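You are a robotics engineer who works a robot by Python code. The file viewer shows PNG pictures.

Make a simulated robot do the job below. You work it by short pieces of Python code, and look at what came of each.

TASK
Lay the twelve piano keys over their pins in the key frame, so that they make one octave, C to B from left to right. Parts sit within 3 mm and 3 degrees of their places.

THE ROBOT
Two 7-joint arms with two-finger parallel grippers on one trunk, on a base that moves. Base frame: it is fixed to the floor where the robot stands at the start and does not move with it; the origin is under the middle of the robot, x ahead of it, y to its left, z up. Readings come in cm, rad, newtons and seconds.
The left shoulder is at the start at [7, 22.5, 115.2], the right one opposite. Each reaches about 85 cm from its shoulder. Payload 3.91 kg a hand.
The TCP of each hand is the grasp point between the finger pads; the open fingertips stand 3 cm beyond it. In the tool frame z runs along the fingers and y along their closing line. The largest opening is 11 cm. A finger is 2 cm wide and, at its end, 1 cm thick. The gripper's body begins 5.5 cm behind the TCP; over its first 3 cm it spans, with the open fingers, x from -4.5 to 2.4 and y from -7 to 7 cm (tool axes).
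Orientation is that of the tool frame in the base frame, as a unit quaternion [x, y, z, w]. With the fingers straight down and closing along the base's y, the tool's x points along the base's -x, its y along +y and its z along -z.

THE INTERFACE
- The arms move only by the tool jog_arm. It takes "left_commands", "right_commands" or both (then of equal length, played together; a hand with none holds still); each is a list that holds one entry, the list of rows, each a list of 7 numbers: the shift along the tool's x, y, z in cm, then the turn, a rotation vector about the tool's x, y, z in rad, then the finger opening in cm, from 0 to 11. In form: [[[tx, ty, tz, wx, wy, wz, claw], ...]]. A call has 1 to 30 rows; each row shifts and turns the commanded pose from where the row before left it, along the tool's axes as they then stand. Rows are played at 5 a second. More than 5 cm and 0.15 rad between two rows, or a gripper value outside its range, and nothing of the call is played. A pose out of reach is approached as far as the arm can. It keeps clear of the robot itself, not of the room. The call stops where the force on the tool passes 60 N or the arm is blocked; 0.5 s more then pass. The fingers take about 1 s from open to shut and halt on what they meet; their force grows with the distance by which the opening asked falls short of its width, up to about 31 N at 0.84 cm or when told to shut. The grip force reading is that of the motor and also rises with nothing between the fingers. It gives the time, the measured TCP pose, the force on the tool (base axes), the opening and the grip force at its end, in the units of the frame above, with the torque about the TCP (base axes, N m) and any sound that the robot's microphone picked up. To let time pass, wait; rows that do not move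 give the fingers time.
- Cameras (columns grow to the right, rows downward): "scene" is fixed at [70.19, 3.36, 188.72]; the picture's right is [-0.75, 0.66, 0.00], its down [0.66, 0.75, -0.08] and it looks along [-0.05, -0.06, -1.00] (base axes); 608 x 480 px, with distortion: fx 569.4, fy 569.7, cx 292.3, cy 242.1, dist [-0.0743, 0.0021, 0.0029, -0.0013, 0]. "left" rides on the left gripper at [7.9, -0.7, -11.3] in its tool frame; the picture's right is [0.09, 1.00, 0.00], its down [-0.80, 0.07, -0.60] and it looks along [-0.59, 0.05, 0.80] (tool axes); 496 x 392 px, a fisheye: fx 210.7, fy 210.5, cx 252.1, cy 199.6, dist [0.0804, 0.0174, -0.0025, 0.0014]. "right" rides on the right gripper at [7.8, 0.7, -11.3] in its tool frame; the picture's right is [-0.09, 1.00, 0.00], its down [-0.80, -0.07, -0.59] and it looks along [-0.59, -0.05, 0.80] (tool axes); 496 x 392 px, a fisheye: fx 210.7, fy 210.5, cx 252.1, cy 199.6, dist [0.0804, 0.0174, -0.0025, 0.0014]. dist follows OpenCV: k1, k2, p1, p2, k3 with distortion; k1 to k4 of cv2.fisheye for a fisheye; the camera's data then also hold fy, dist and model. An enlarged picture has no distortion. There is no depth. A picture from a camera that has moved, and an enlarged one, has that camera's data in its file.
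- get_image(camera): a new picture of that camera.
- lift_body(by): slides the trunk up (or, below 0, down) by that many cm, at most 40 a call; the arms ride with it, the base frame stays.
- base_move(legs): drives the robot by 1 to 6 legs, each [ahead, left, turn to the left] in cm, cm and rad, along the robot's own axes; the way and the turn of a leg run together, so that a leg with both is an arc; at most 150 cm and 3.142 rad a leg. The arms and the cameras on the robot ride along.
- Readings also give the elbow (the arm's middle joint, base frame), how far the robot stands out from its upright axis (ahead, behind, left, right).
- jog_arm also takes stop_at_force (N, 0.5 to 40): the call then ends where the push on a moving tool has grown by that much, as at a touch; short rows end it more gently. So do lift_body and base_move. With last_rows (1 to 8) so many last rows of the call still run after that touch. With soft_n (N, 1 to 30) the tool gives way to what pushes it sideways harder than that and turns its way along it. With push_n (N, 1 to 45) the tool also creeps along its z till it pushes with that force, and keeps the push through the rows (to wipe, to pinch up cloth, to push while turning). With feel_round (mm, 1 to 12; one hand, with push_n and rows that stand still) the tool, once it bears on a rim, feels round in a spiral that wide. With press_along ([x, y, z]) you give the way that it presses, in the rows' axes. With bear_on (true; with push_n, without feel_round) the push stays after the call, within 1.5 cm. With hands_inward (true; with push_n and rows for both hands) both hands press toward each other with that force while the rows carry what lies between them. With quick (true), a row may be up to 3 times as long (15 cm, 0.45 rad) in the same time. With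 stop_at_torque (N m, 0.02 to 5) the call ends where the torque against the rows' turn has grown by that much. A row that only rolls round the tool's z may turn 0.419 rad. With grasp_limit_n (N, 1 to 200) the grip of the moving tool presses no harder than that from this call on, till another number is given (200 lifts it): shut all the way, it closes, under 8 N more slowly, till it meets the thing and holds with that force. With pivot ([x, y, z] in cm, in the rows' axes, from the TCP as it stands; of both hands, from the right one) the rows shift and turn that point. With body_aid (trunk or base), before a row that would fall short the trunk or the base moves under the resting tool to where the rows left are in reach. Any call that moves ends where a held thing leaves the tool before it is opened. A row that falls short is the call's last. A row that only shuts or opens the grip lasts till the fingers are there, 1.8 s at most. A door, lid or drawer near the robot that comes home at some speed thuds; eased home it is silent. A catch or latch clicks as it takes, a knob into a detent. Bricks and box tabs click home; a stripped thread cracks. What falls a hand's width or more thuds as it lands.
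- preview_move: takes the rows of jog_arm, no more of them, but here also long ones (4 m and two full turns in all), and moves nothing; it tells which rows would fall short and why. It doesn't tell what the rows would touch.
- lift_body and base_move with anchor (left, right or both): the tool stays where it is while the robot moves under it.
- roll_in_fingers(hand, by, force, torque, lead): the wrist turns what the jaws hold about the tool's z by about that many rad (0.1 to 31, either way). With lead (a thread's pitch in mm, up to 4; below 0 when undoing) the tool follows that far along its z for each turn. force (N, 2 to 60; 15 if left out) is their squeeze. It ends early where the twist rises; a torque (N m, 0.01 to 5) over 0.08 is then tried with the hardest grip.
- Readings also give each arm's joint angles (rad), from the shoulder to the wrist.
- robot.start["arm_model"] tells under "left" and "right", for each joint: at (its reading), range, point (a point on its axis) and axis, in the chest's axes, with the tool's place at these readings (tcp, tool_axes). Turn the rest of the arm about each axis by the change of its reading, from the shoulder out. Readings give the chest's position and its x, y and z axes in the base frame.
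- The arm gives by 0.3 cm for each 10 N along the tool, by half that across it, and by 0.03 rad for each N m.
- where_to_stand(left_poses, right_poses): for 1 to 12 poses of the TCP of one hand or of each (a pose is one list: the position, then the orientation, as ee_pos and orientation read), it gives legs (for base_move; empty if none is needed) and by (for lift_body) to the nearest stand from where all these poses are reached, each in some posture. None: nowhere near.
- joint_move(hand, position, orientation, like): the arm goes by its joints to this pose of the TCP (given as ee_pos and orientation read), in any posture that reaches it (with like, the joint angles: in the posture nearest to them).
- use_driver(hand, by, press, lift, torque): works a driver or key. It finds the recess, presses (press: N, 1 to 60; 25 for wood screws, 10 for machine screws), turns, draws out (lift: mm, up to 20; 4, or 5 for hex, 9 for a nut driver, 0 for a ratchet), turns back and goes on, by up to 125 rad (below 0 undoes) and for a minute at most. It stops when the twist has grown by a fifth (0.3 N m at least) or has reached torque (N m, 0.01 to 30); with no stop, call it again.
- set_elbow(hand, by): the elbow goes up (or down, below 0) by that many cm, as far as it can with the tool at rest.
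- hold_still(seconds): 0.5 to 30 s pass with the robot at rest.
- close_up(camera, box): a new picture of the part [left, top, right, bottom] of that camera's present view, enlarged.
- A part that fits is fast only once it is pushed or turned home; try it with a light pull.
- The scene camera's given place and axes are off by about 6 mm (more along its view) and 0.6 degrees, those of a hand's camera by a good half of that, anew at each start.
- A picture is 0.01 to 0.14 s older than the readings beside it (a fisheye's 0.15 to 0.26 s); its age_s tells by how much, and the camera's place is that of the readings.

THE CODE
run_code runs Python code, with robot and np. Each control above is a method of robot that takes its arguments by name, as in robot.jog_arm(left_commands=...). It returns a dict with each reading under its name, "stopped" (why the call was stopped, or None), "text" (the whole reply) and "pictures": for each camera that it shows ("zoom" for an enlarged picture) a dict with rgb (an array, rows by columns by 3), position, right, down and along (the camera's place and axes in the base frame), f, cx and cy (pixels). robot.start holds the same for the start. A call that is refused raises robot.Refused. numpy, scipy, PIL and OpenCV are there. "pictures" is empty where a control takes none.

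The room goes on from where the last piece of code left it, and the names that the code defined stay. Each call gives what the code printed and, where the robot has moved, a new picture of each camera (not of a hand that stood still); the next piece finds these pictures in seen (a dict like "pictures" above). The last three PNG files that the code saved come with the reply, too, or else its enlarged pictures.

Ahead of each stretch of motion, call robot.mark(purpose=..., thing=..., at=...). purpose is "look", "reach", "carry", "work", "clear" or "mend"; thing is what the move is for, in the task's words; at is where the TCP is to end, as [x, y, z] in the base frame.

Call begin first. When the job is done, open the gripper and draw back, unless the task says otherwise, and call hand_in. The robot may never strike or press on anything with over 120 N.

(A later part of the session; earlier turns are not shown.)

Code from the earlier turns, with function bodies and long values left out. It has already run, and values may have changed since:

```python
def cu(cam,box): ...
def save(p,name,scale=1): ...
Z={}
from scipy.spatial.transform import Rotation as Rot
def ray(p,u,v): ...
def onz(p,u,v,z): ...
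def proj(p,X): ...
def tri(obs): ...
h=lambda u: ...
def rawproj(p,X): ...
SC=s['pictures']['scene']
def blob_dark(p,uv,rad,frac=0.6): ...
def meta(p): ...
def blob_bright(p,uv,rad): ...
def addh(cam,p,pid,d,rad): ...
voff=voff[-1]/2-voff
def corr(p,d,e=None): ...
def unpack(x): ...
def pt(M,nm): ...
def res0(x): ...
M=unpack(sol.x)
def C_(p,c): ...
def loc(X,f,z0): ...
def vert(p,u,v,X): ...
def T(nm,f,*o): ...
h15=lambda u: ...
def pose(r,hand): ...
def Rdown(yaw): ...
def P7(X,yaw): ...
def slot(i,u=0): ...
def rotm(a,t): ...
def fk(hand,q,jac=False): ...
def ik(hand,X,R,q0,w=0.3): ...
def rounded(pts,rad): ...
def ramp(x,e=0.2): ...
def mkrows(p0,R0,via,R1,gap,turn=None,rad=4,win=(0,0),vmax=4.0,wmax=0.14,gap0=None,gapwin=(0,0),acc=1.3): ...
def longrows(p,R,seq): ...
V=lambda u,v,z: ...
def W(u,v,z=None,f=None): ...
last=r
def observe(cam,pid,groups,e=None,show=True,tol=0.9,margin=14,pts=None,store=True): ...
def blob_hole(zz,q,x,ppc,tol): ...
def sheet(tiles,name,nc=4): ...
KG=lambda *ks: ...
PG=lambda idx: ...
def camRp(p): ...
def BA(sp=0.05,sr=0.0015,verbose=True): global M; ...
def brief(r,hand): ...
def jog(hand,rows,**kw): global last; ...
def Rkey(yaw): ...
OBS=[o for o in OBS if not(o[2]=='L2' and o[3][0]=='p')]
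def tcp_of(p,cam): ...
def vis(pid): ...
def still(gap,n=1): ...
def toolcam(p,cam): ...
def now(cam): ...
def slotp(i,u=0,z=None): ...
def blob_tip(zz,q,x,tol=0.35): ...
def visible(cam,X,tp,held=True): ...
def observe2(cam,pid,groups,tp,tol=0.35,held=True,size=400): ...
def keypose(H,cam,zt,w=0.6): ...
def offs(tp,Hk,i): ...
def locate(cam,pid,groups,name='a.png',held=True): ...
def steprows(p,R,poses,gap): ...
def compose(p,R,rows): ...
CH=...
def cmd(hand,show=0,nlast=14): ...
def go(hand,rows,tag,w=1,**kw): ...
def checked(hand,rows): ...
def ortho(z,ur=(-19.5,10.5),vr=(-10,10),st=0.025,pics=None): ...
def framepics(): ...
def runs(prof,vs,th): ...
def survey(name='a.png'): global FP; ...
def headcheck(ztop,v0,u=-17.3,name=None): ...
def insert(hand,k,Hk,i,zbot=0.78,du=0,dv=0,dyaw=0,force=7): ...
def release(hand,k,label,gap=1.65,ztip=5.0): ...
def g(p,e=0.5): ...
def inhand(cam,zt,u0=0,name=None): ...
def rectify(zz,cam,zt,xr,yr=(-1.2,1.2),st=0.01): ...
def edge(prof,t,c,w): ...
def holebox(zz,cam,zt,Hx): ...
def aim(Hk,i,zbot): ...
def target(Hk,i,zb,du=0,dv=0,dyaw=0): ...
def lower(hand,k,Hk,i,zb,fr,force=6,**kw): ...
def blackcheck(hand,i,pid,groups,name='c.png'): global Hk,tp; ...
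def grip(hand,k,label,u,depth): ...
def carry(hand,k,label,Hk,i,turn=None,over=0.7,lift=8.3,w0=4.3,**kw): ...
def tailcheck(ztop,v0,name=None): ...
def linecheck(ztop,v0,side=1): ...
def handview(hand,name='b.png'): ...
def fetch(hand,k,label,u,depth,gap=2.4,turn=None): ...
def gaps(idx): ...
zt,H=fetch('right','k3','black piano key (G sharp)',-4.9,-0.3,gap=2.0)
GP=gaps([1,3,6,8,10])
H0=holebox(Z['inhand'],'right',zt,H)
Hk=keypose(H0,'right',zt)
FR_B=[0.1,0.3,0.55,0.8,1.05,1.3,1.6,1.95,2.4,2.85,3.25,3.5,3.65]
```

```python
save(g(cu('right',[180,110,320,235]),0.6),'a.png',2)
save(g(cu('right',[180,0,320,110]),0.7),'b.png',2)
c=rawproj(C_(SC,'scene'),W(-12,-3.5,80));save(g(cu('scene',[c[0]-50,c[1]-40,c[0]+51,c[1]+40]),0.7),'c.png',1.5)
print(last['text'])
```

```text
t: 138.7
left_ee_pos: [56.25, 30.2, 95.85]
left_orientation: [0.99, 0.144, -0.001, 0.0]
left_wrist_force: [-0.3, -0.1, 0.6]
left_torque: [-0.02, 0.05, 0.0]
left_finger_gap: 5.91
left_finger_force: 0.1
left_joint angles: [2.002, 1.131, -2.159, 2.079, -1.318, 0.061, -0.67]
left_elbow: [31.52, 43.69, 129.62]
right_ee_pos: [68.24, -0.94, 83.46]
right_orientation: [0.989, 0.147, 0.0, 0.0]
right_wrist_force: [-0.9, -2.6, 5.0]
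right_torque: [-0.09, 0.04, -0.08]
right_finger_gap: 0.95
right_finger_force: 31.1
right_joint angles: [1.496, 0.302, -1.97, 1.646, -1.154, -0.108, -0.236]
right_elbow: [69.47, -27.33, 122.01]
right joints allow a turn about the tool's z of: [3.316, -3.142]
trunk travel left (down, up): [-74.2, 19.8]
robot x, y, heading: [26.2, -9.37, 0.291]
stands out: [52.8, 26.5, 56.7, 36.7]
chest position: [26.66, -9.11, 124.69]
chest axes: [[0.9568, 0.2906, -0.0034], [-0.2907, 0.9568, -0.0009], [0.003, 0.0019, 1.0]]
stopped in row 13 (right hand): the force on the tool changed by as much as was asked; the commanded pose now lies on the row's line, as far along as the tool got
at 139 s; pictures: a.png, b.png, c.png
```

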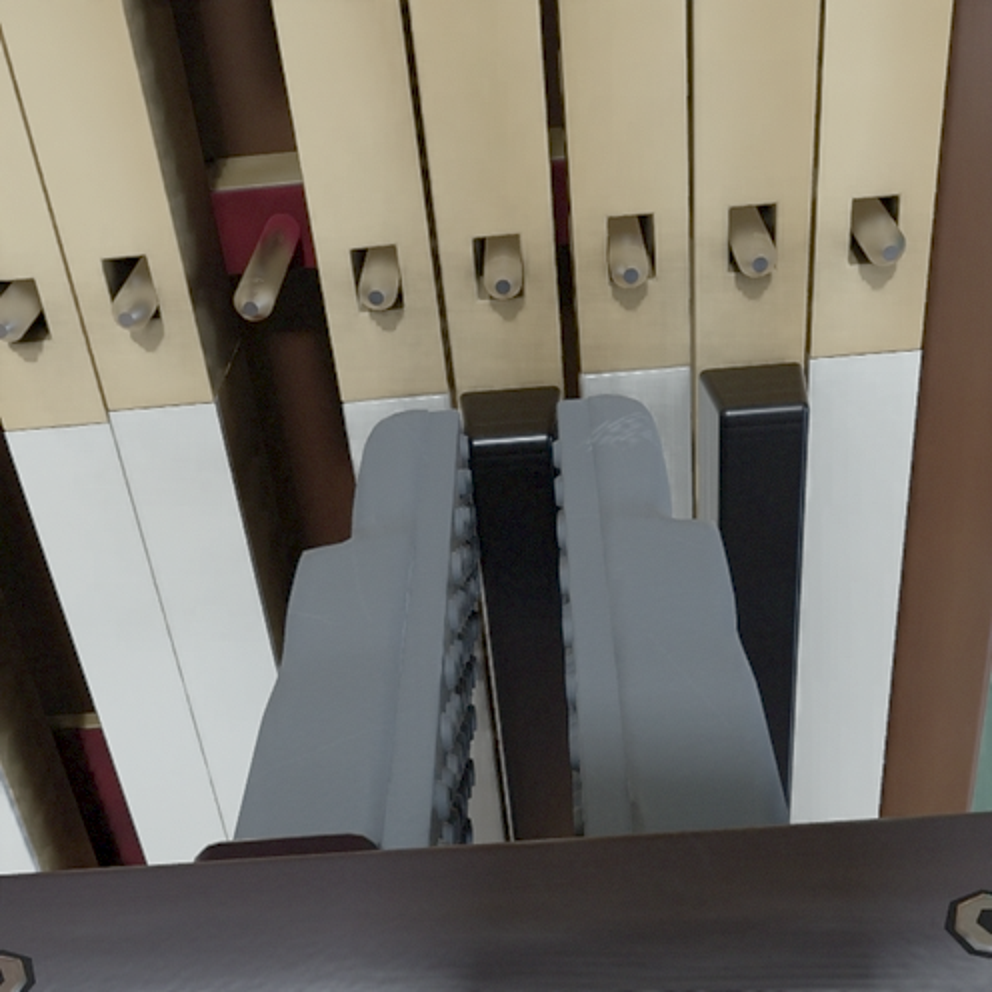

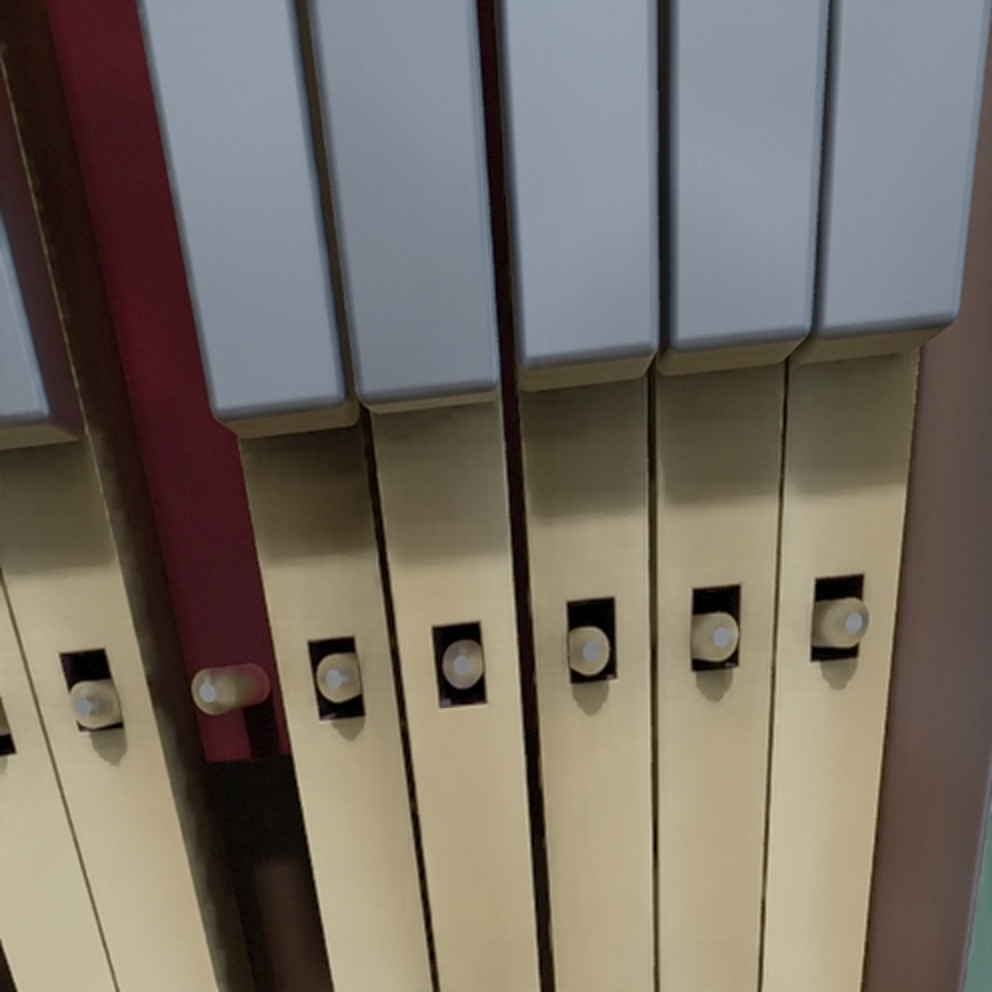

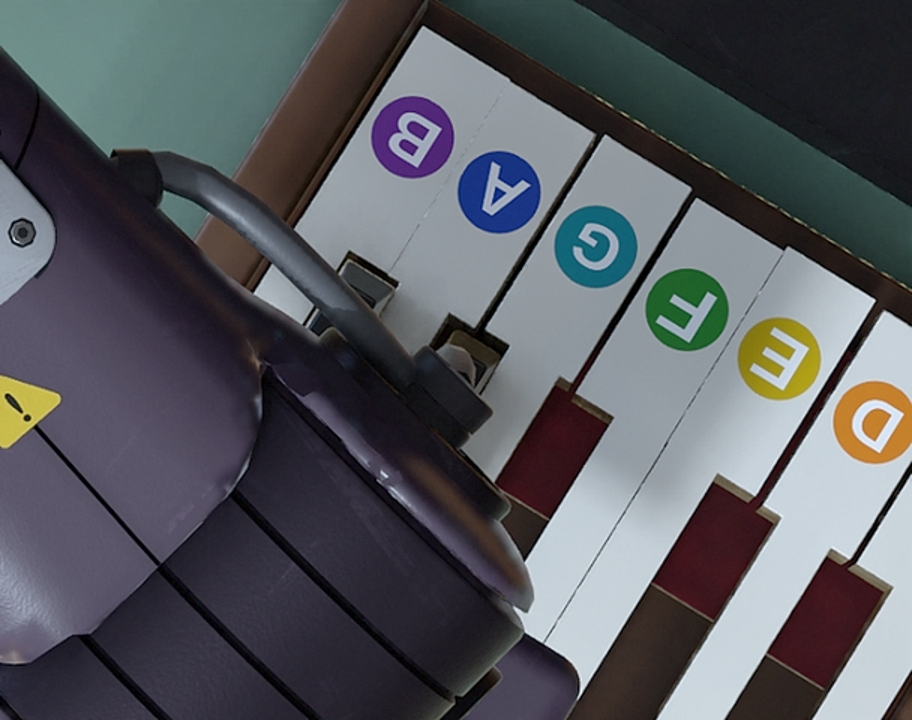

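```python
tgc,Rtc=target(Hk,8,M['zk']+0.86,dv=-0.04,dyaw=-0.004,du=0.02);pn,Rn=now('right')
CH['right'][0]['obs']=(np.array([tgc[0],tgc[1],pn[2]-0.1]),Rtc);CH['right'][0]['w']=0.7
release('right','k3','black piano key (G sharp)',gap=1.45);cmd('right',2)
save(g(cu('right',[170,20,330,200]),0.7),'a.png',2)
```

```text
right t 140.9 pos [68.23 -0.96 84.81] yaw 16.91 z [0.002 0.   ] F [-0.3, -0.2, 1.1] T [0.01, 0.0, -0.01] gap 1.49 0.0 stopped None
    right joints allow a turn about the tool's z of: [3.316, -3.142]
   actual-cmd k3 in [-0.024 -0.043  0.047] [ 0.2  0.3 -0.6]
   actual-cmd k3 up [ 0.047  0.084 -0.093] [-0.1 -0.8  1.2]
at 141 s; pictures: scene, right, a.png
```

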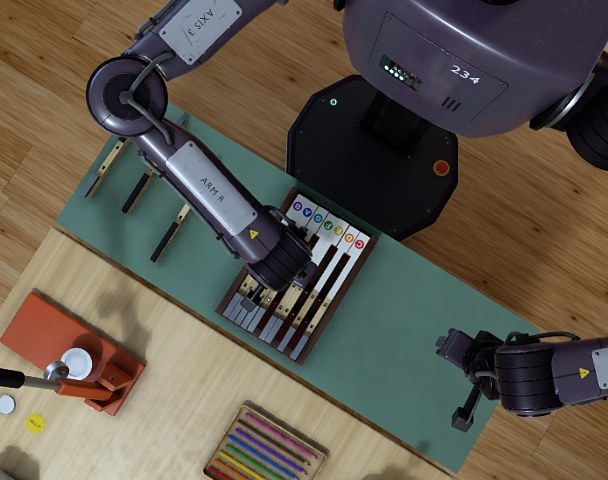

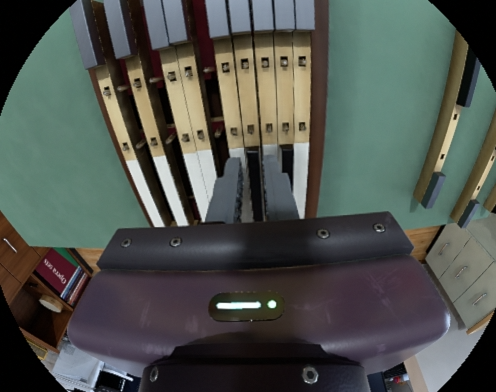

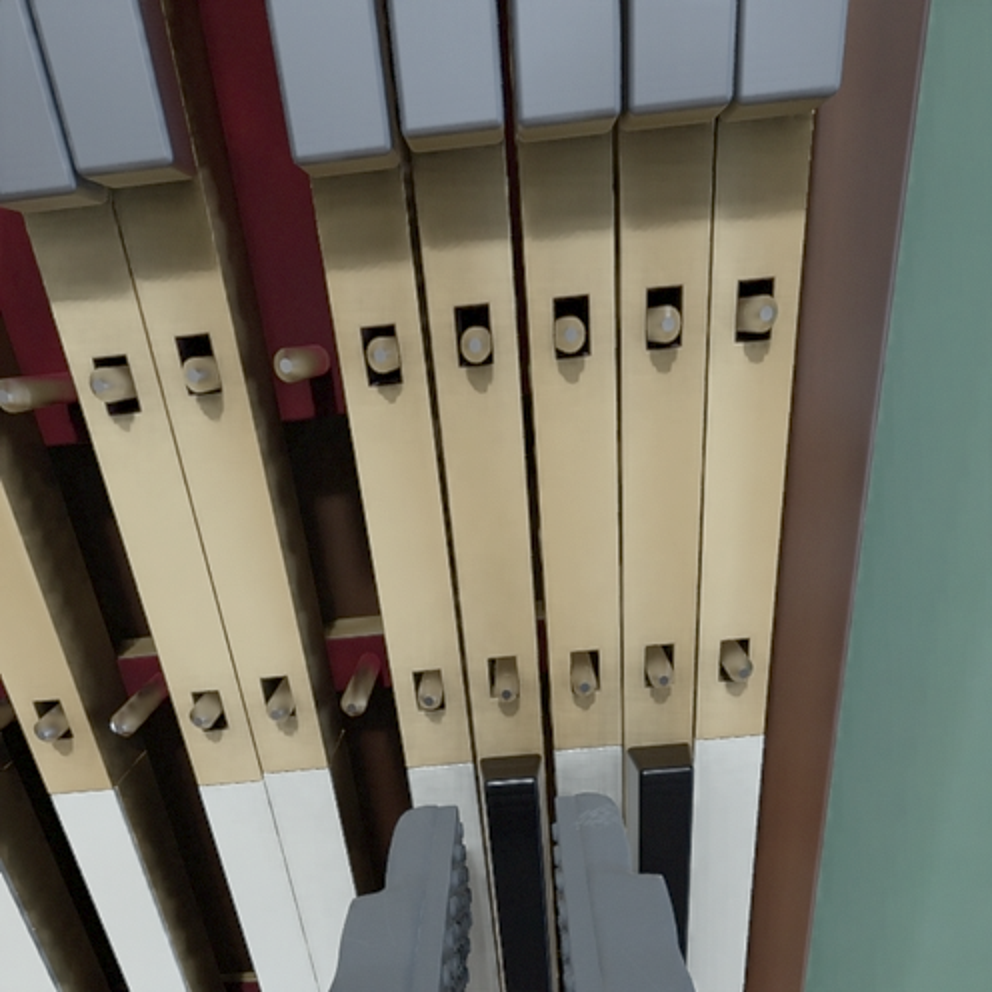

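```python
CH['right'][0]['obs']=((CH['right'][0]['obs'][0]+pn)/2,Rtc);CH['right'][0]['w']=0.5
zt,H=fetch('right','k5','black piano key (C sharp)',-4.9,-0.28,gap=2.2)
survey('d.png');GP=gaps([1,3,6])
if 0.85<last['right_finger_gap']<1.15 and all(x is not None for x in H):
    H0=holebox(Z['inhand'],'right',zt,H);Hk=keypose(H0,'right',zt);print(Hk)
    carry('right','k5','black piano key (C sharp)',Hk,1,over=1.2,lift=8.8,du=0.02,dv=GP[1][0],dyaw=GP[1][1])
    blackcheck('right',1,'R8',[PG([0,2,3]),PG([4,5,6]),PG([7,8,9]),KG('k2')]);offs(cmd('right',4),Hk,1)
```

```text
right t 146.3 pos [ 75.53 -41.74  80.17] yaw 15.40 z [-0.003  0.006] F [0.2, -0.2, -0.3] T [-0.03, -0.01, -0.05] gap 1.06 30.8 stopped None
    right joints allow a turn about the tool's z of: [4.189, -1.745]
  rows 20 aim [ 75.594 -41.702  80.203]
 hole in tool [ 2.511 -0.017  3.164] area 0.93 hole in tool [ 7.411 -0.035  3.164] area 1.01 spacing 4.900
u -17.3 [(8.29, 6.06, 'c7.17'), (5.91, 3.7, 'c4.80'), (3.43, 1.21, 'c2.32'), (1.18, -1.04, 'c0.07'), (-1.23, -3.44, 'c-2.33'), (-3.63, -8.08, 'c-5.86')]
u -12.2 [(8.25, 7.01, 'c7.63'), (5.39, 4.16, 'c4.78'), (2.47, 1.23, 'c1.85'), (1.19, -0.05, 'c0.57'), (-1.54, -2.74, 'c-2.14'), (-4.32, -5.4, 'c-4.86'), (-6.87, -8.1, 'c-7.48')]
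u -4.5 [(8.21, 6.97, 'c7.59'), (5.34, 4.11, 'c4.72'), (2.46, 1.23, 'c1.84'), (1.18, -0.06, 'c0.56'), (-1.53, -2.73, 'c-2.13'), (-4.32, -5.34, 'c-4.83'), (-6.89, -8.12, 'c-7.50')]
weights [(8.1, 6.95, 'c7.53'), (5.21, 4.07, 'c4.64'), (2.39, 1.25, 'c1.82'), (1.12, -0.04, 'c0.54'), (-1.55, -2.7, 'c-2.12'), (-2.95, -4.11, 'c-3.53'), (-4.35, -5.5, 'c-4.92'), (-5.71, -6.85, 'c-6.28'), (-6.97, -8.12, 'c-7.54')]
slot 1 front [0.09 0.06] rear [-0.02 -0.08] neighbour u [-0. -0.] dv 0.002 dyaw -0.0061
slot 3 front [ 0.06 -0.05] rear [-0.08 -0.08] neighbour u [-0.   -0.11] dv -0.046 dyaw -0.0042
slot 6 front [0.05 0.03] rear [0.02 0.04] neighbour u [ 0.04 -0.08] dv 0.033 dyaw -0.0004
  hole x 2.136..2.842 (len 0.706) y c -0.023 w 0.504 | shaft c -0.019 w 1.246
  hole x 7.044..7.760 (len 0.716) y c -0.037 w 0.512 | shaft c -0.033 w 1.245
  spacing 4.913
[array([ 2.495, -0.022,  3.145]), array([ 7.402, -0.036,  3.145])]
right t 151.8 pos [65.33  8.07 86.59] yaw 16.44 z [ 0.004 -0.001] F [0.5, -0.6, -0.9] T [0.01, 0.03, -0.01] gap 1.06 31.0 stopped None
    right joints allow a turn about the tool's z of: [3.142, -3.316]
  rows 23 aim [65.28   8.116 86.591]
 hole in tool [ 2.51  -0.011  3.164] area 0.95 hole in tool [ 7.411 -0.016  3.164] area 1.02 spacing 4.901
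  hole x 2.136..2.844 (len 0.708) y c -0.014 w 0.508 | shaft c 0.001 w 1.223
  hole x 7.044..7.762 (len 0.717) y c -0.018 w 0.513 | shaft c -0.009 w 1.235
  spacing 4.913
  R8 16 rms 0.053 read [65.33  8.07 86.59] cam [65.34   8.162 86.669] vis [65.36   8.254 86.61 ]
 bottom of hole f minus pin tip (u,v,z) [0.142 0.107 1.213]
 bottom of hole r minus pin tip (u,v,z) [0.146 0.055 1.217]
 tilt [ 0.001 -0.001]
   actual-cmd k5 grip [-0.009 -0.017  0.011] [3.3 0.7 0.6]
   actual-cmd k5 hover [ 0.032 -0.013  0.031] [-2.5 -1.9 -2.3]
   actual-cmd k3 in [-0.004  0.014  0.058] [-2.9 -0.5  0.9]
   actual-cmd k3 up [ 0.008  0.065 -0.132] [-3.3 -1.6  2.7]
   actual-cmd k5 grip [-0.009 -0.017  0.011] [3.3 0.7 0.6]
   actual-cmd k5 hover [ 0.032 -0.013  0.031] [-2.5 -1.9 -2.3]
 bottom of hole f minus pin tip (u,v,z) [0.044 0.008 1.2  ]
 bottom of hole r minus pin tip (u,v,z) [ 0.049 -0.033  1.202]
 tilt [0. 0.]
at 152 s; pictures: scene, right, d.png, a.png, c.png
```

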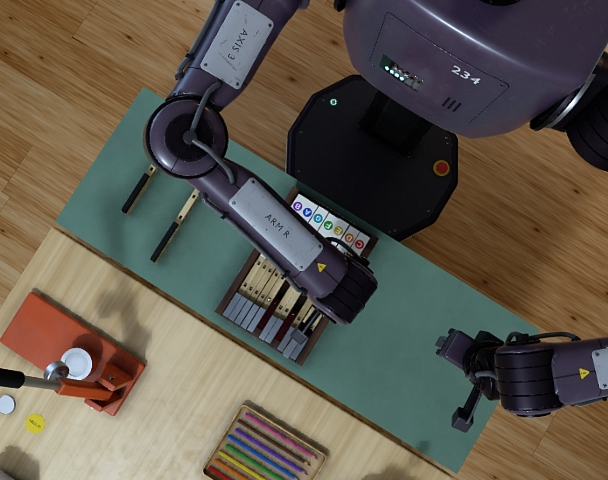

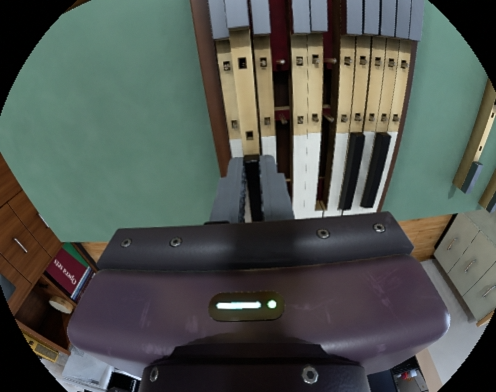

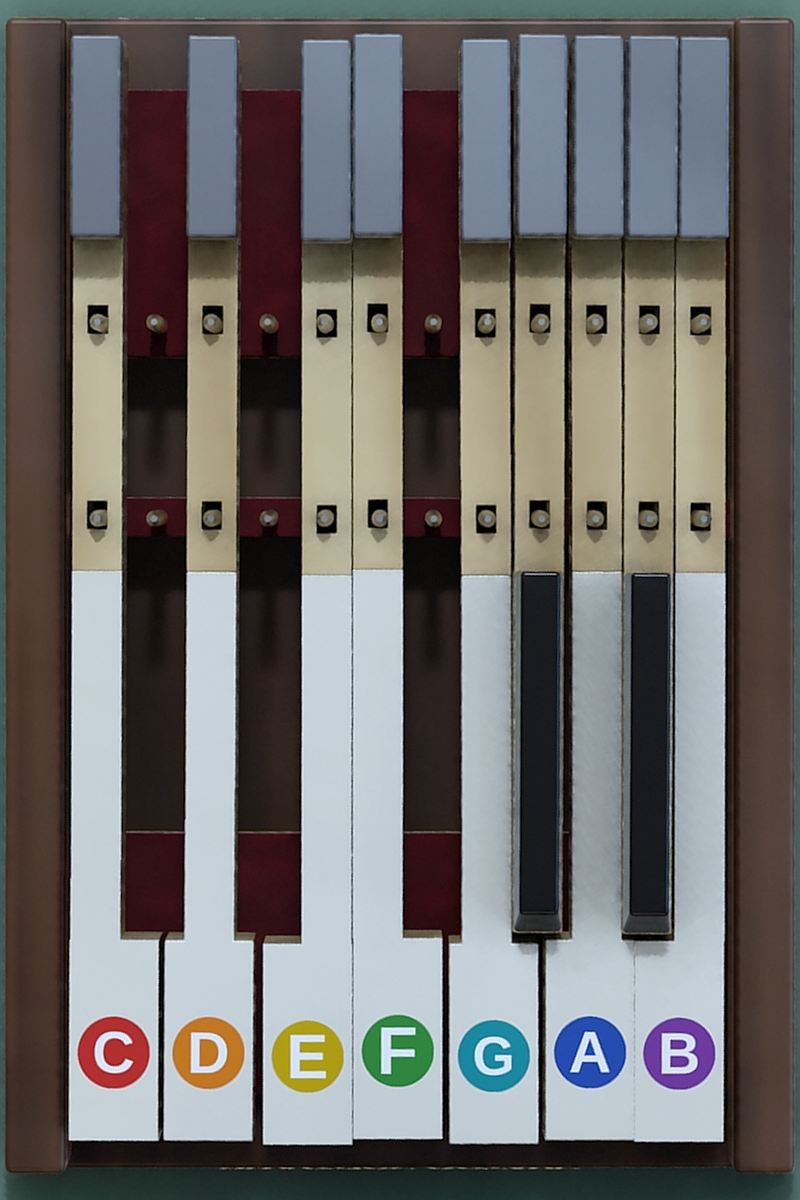

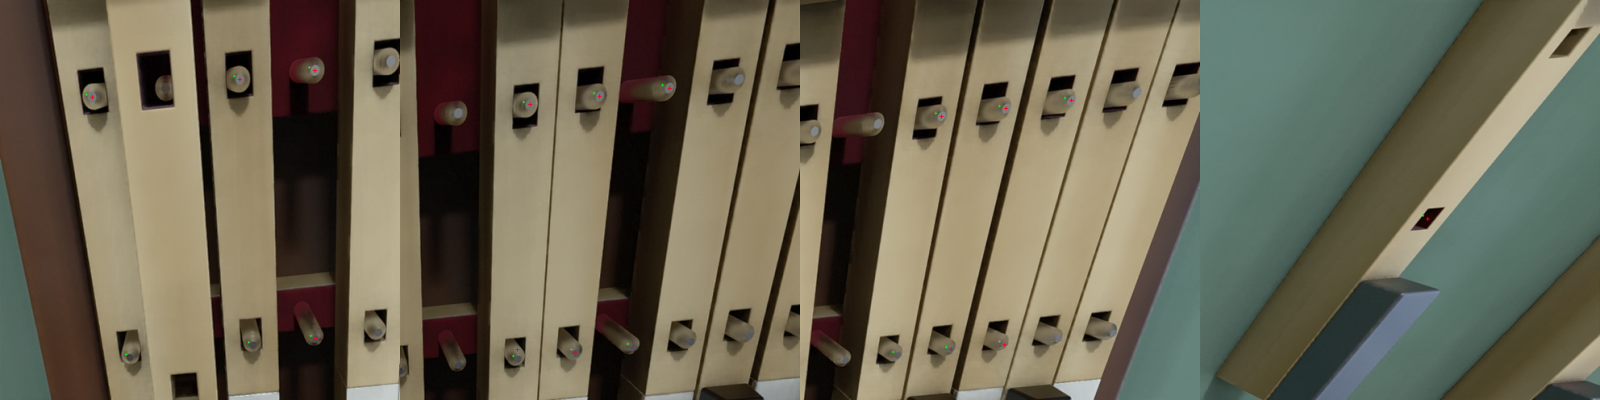

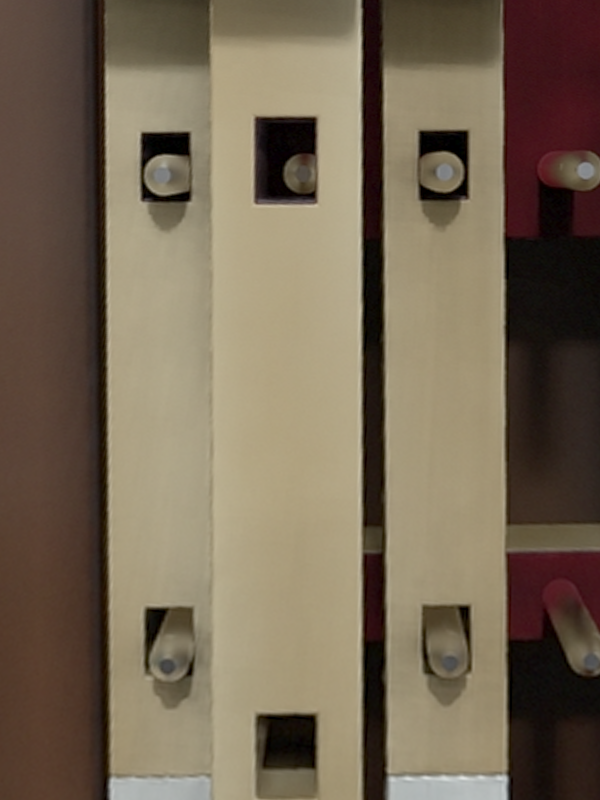

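```python
def nudge(hand,tag,dz,fr,du=0,dv=0,dyaw=0,force=5):
    """lower by dz from the commanded pose, shifting and turning about the held key's mid-hole"""
    p,R=cmd(hand);c=p+R.apply((Hk[0]+Hk[1])/2);Rz=Rot.from_euler('z',dyaw);q=c+Rz.apply(p-c)+Rot.from_euler('z',M['fr'][2]).apply([du,dv,0])
    return go(hand,steprows(p,R,[(q-[0,0,d],Rz*R) for d in np.array(fr)/fr[-1]*dz],0),tag,stop_at_force=force)
nudge('right','k5 low',1.0,[0.1,0.35,0.65,0.9,1.0],du=-0.07,dv=-0.03,dyaw=0.005)
blackcheck('right',1,'R9',[PG([0,2,3]),PG([4,5,6]),PG([7,8,9]),KG('k2')])
```

```text
right t 153.0 pos [65.27  7.98 85.63] yaw 16.91 z [ 0.003 -0.004] F [0.2, 0.3, -1.1] T [0.0, 0.05, -0.01] gap 1.06 30.6 stopped None
    right joints allow a turn about the tool's z of: [3.142, -3.316]
 hole in tool [ 2.51  -0.011  3.164] area 0.94 hole in tool [ 7.411 -0.018  3.164] area 1.02 spacing 4.901
  hole x 2.138..2.844 (len 0.706) y c -0.016 w 0.505 | shaft c -0.005 w 1.232
  hole x 7.044..7.762 (len 0.718) y c -0.019 w 0.513 | shaft c -0.011 w 1.237
  spacing 4.912
  R9 17 rms 0.011 read [65.27  7.98 85.63] cam [65.372  7.981 85.504] vis [65.285  8.065 85.629]
 bottom of hole f minus pin tip (u,v,z) [ 0.01  -0.033  0.238]
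 bottom of hole r minus pin tip (u,v,z) [ 0.014 -0.039  0.239]
 tilt [ 0.001 -0.004]
   actual-cmd k5 hover [0.011 0.015 0.058] [-1.7 -1.8 -2.1]
   actual-cmd k5 low [ 0.028 -0.054 -0.005] [-3.1 -0.3  1.9]
at 153 s; pictures: scene, right, a.png, c.png
```

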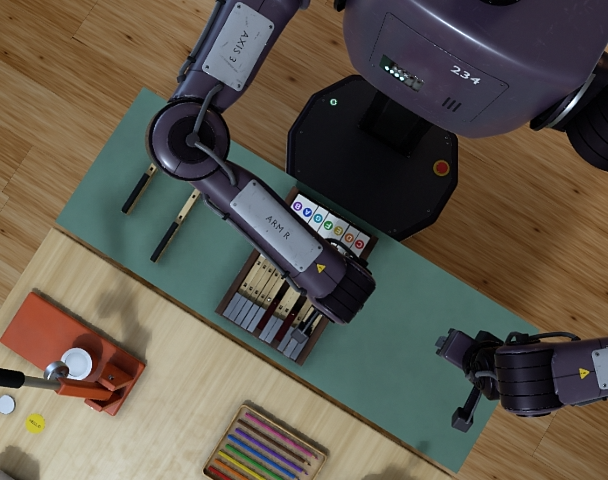

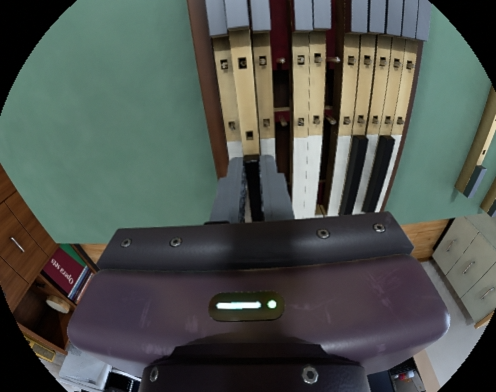

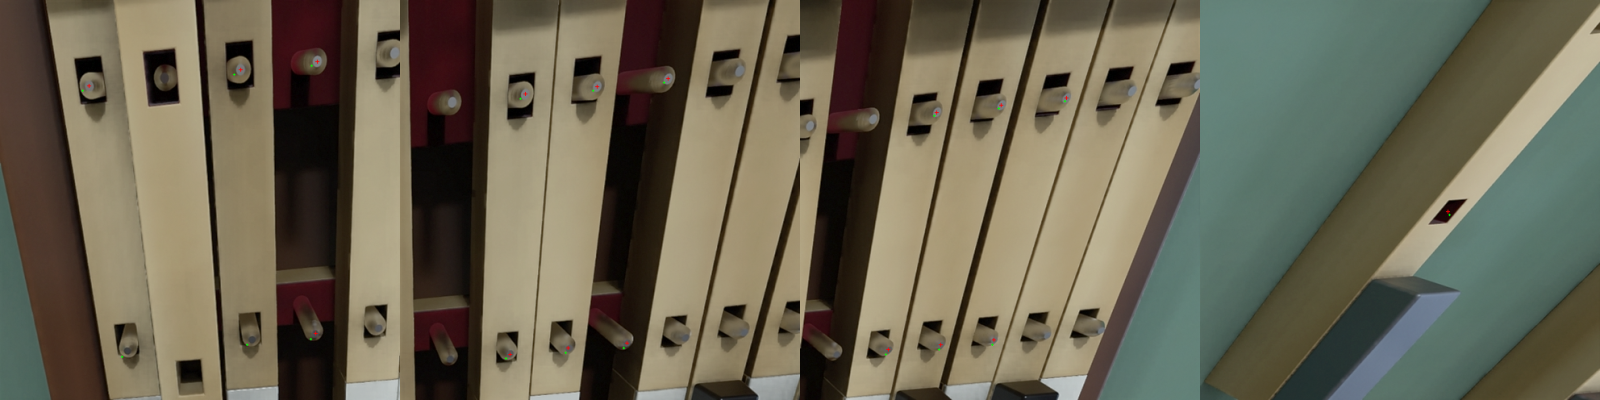

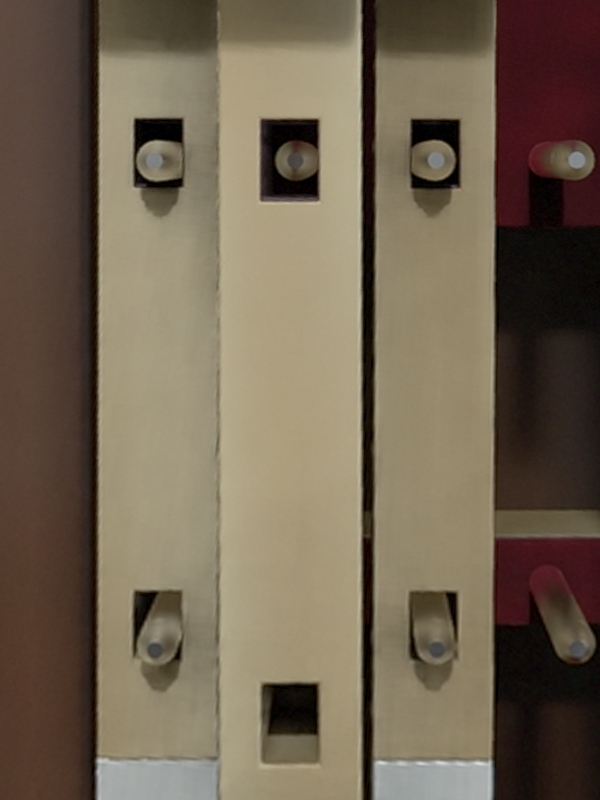

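```python
r=nudge('right','k5 in',2.70,[0.15,0.4,0.65,0.95,1.35,1.8,2.25,2.55,2.7],dv=0.015);offs(now('right'),Hk,1)
inhand('right',zt,4.9,name='b.png');H1=holebox(Z['inhand'],'right',zt,H0)
```

```text
right t 155.2 pos [65.27  8.23 82.97] yaw 16.91 z [ 0.003 -0.006] F [-0.2, -1.9, 2.6] T [-0.03, -0.01, -0.05] gap 1.06 31.3 stopped None
    right joints allow a turn about the tool's z of: [3.316, -3.316]
 bottom of hole f minus pin tip (u,v,z) [ 0.043  0.08  -2.5  ]
 bottom of hole r minus pin tip (u,v,z) [ 0.047  0.065 -2.491]
 tilt [ 0.003 -0.004]
 hole in tool [ 2.446 -0.008  3.164] area 1.13 hole in tool [ 7.386 -0.014  3.164] area 1.11 spacing 4.940
  hole x 2.184..2.846 (len 0.662) y c -0.012 w 0.522 | shaft c -0.016 w 1.244
  hole x 7.035..7.764 (len 0.729) y c -0.016 w 0.523 | shaft c -0.017 w 1.244
  spacing 4.885
at 155 s; pictures: scene, right, b.png
```

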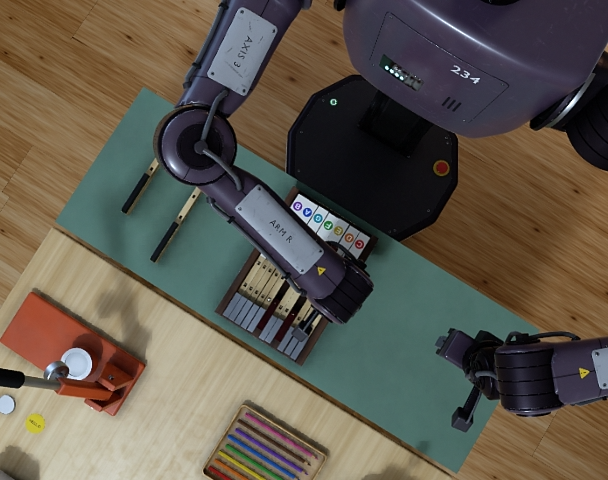

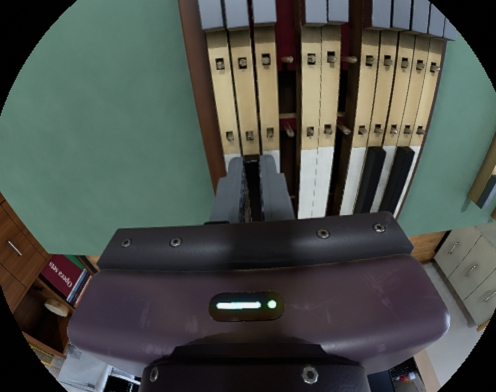

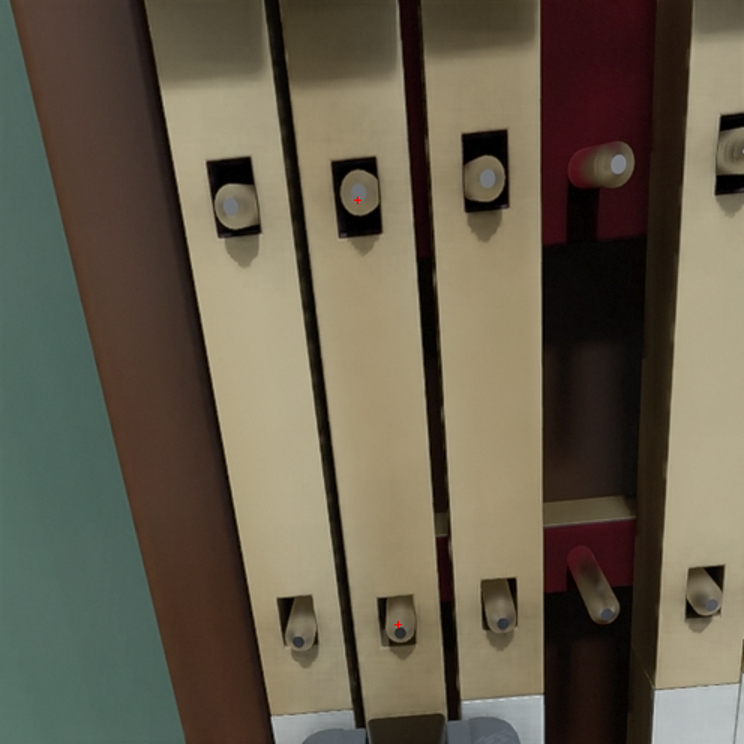

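```python
release('right','k5','black piano key (C sharp)',gap=1.5,ztip=5.4)
zt,H=fetch('right','k2','black piano key (F sharp)',-4.9,-0.28,gap=2.2,turn=-np.pi)
survey('d.png');GP=gaps([3,6])
if 0.85<last['right_finger_gap']<1.15 and all(x is not None for x in H):
    H0=holebox(Z['inhand'],'right',zt,H);Hk=keypose(H0,'right',zt);print(Hk)
    carry('right','k2','black piano key (F sharp)',Hk,6,turn=np.pi,over=1.2,lift=8.8,du=0.02,dv=GP[6][0]-0.04,dyaw=GP[6][1]+0.003)
    blackcheck('right',6,'R10',[PG([1,2,3]),PG([4,5,7]),PG([8,9,10]),KG('k4')]);offs(cmd('right',3),Hk,6)
```

```text
right t 157.1 pos [65.17  8.02 85.51] yaw 16.91 z [ 0.003 -0.006] F [-0.5, -0.7, -0.1] T [-0.02, -0.03, -0.03] gap 1.44 0.1 stopped None
    right joints allow a turn about the tool's z of: [3.142, -3.316]
right t 163.9 pos [ 79.84 -20.9   80.19] yaw -162.98 z [-0.004 -0.003] F [-0.3, -0.2, -0.1] T [0.02, 0.02, -0.05] gap 1.05 31.5 stopped None
    right joints allow a turn about the tool's z of: [0.873, -5.411]
  rows 30 aim [ 79.801 -20.939  80.199]
 hole in tool [ 2.52  -0.012  3.18 ] area 0.95 hole in tool [ 7.426 -0.007  3.18 ] area 1.01 spacing 4.906
u -17.3 [(8.22, 6.0, 'c7.11'), (5.91, 3.7, 'c4.80'), (3.43, 1.21, 'c2.32'), (1.18, -1.04, 'c0.07'), (-1.23, -3.44, 'c-2.33'), (-3.63, -8.08, 'c-5.86')]
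u -12.2 [(8.21, 6.97, 'c7.59'), (5.38, 4.16, 'c4.77'), (2.47, 1.23, 'c1.85'), (1.19, -0.05, 'c0.57'), (-1.54, -2.75, 'c-2.15'), (-4.31, -5.42, 'c-4.87'), (-6.86, -8.1, 'c-7.48')]
u -4.5 [(8.2, 6.97, 'c7.58'), (5.33, 4.11, 'c4.72'), (2.46, 1.23, 'c1.84'), (1.18, -0.06, 'c0.56'), (-1.53, -2.73, 'c-2.13'), (-4.32, -5.37, 'c-4.85'), (-6.89, -8.12, 'c-7.50')]
weights [(8.14, 7.0, 'c7.57'), (6.68, 5.54, 'c6.11'), (5.21, 4.07, 'c4.64'), (2.39, 1.25, 'c1.82'), (1.12, -0.03, 'c0.55'), (-1.54, -2.7, 'c-2.12'), (-2.95, -4.1, 'c-3.52'), (-4.35, -5.5, 'c-4.92'), (-5.71, -6.85, 'c-6.28'), (-6.97, -8.11, 'c-7.54')]
slot 3 front [ 0.05 -0.05] rear [-0.08 -0.08] neighbour u [-0.  -0.1] dv -0.046 dyaw -0.0038
slot 6 front [0.05 0.03] rear [0.02 0.05] neighbour u [ 0.04 -0.08] dv 0.036 dyaw -0.0001
  hole x 2.155..2.861 (len 0.706) y c -0.016 w 0.503 | shaft c -0.012 w 1.244
  hole x 7.059..7.775 (len 0.717) y c -0.010 w 0.509 | shaft c -0.004 w 1.243
  spacing 4.909
[array([ 2.512, -0.015,  3.168]), array([ 7.417, -0.009,  3.168])]
right t 169.8 pos [67.4   1.36 86.51] yaw 17.49 z [ 0.002 -0.002] F [0.2, -0.1, 0.4] T [-0.04, 0.05, 0.02] gap 1.05 30.1 stopped None
    right joints allow a turn about the tool's z of: [3.316, -3.142]
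  rows 28 aim [67.317  1.406 86.614]
 hole in tool [ 2.539 -0.009  3.18 ] area 0.92 hole in tool [ 7.428 -0.003  3.18 ] area 1.02 spacing 4.889
  hole x 2.160..2.867 (len 0.706) y c -0.012 w 0.503 | shaft c 0.001 w 1.216
  hole x 7.061..7.777 (len 0.716) y c -0.004 w 0.512 | shaft c 0.001 w 1.234
  spacing 4.906
  R10 17 rms 0.086 read [67.4   1.36 86.51] cam [67.448  1.343 86.525] vis [67.385  1.39  86.718]
 bottom of hole f minus pin tip (u,v,z) [ 0.079 -0.065  1.309]
 bottom of hole r minus pin tip (u,v,z) [ 0.08  -0.042  1.308]
 tilt [ 0.001 -0.005]
   actual-cmd k2 grip [ 0.074  0.005 -0.036] [-1.8  2.7 -0.6]
   actual-cmd k2 hover [ 0.083 -0.08  -0.091] [-2.8 -0.9  4.1]
   actual-cmd k5 up [-0.056 -0.023  0.128] [-5.  -0.8  0.8]
   actual-cmd k2 grip [ 0.074  0.005 -0.036] [-1.8  2.7 -0.6]
   actual-cmd k2 hover [ 0.083 -0.08  -0.091] [-2.8 -0.9  4.1]
 bottom of hole f minus pin tip (u,v,z) [ 0.024 -0.014  1.201]
 bottom of hole r minus pin tip (u,v,z) [ 0.025 -0.003  1.201]
 tilt [ 0. -0.]
at 170 s; pictures: scene, right, d.png, a.png, c.png
```

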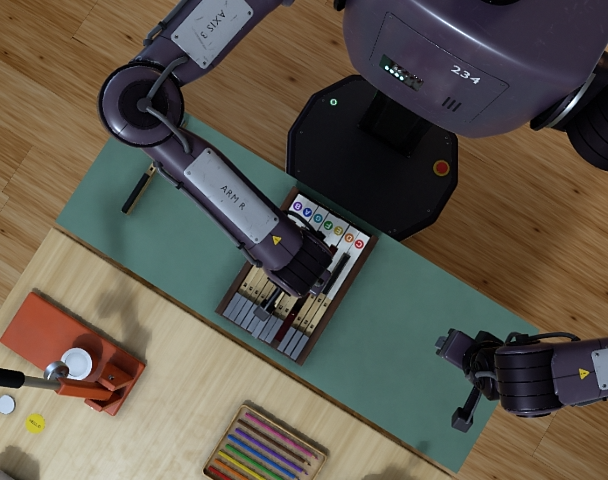

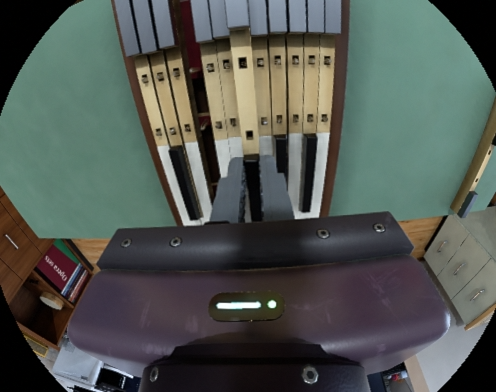

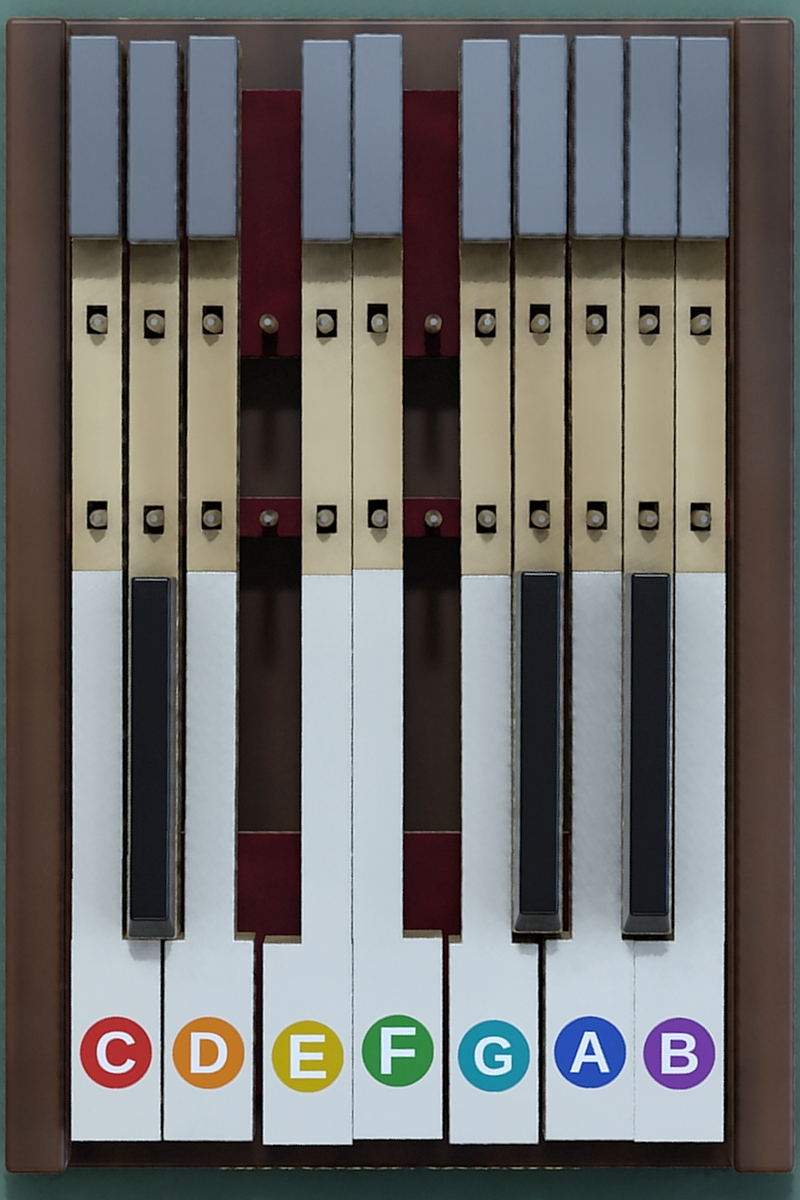

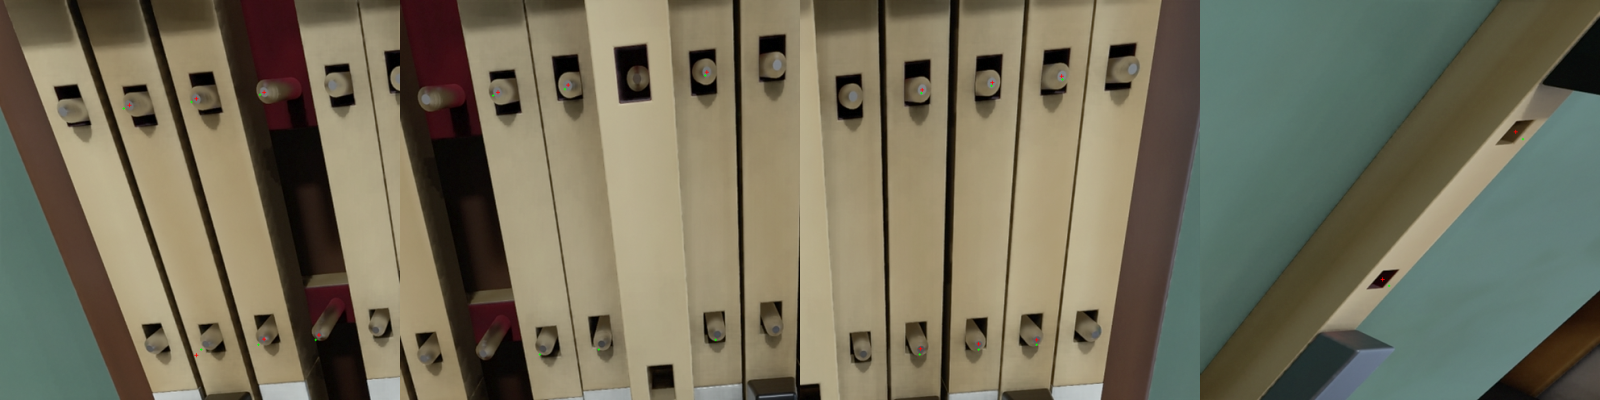

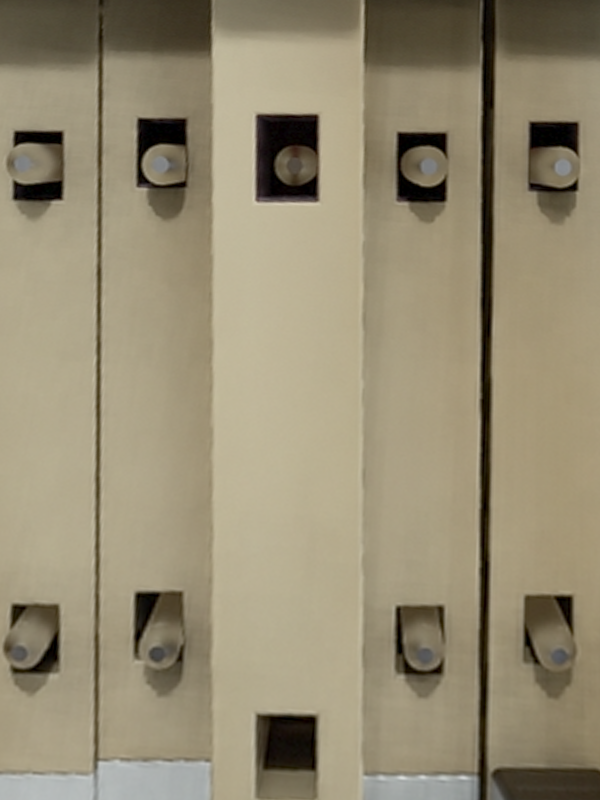

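```python
OBS[:]=[o for o in OBS if not(o[2]=='R10' and o[3]=='pf1')]
nudge('right','k2 low',1.05,[0.1,0.35,0.65,0.9,1.0],du=-0.01,dv=0.04,dyaw=-0.006)
blackcheck('right',6,'R11',[PG([2,3]),PG([4,5,7]),PG([8,9,10]),KG('k4')])
```

```text
right t 171.0 pos [67.31  1.51 85.65] yaw 17.02 z [-0.001 -0.004] F [0.7, 0.1, -0.1] T [-0.01, 0.02, 0.02] gap 1.05 31.4 stopped None
    right joints allow a turn about the tool's z of: [3.316, -3.142]
 hole in tool [ 2.536 -0.011  3.18 ] area 0.93 hole in tool [ 7.429 -0.005  3.18 ] area 1.02 spacing 4.893
  hole x 2.158..2.864 (len 0.706) y c -0.014 w 0.503 | shaft c -0.001 w 1.232
  hole x 7.062..7.778 (len 0.716) y c -0.006 w 0.513 | shaft c 0.002 w 1.240
  spacing 4.909
  R11 14 rms 0.008 read [67.31  1.51 85.65] cam [67.248  1.472 85.589] vis [67.257  1.498 85.696]
 bottom of hole f minus pin tip (u,v,z) [-0.029  0.067  0.291]
 bottom of hole r minus pin tip (u,v,z) [-0.028  0.05   0.272]
 tilt [-0.003 -0.004]
   actual-cmd k2 hover [ 0.083 -0.085 -0.099] [-2.6 -1.4  3.9]
   actual-cmd k2 low [-0.004  0.022  0.053] [-3.5  2.9  1.4]
at 171 s; pictures: scene, right, a.png, c.png
```

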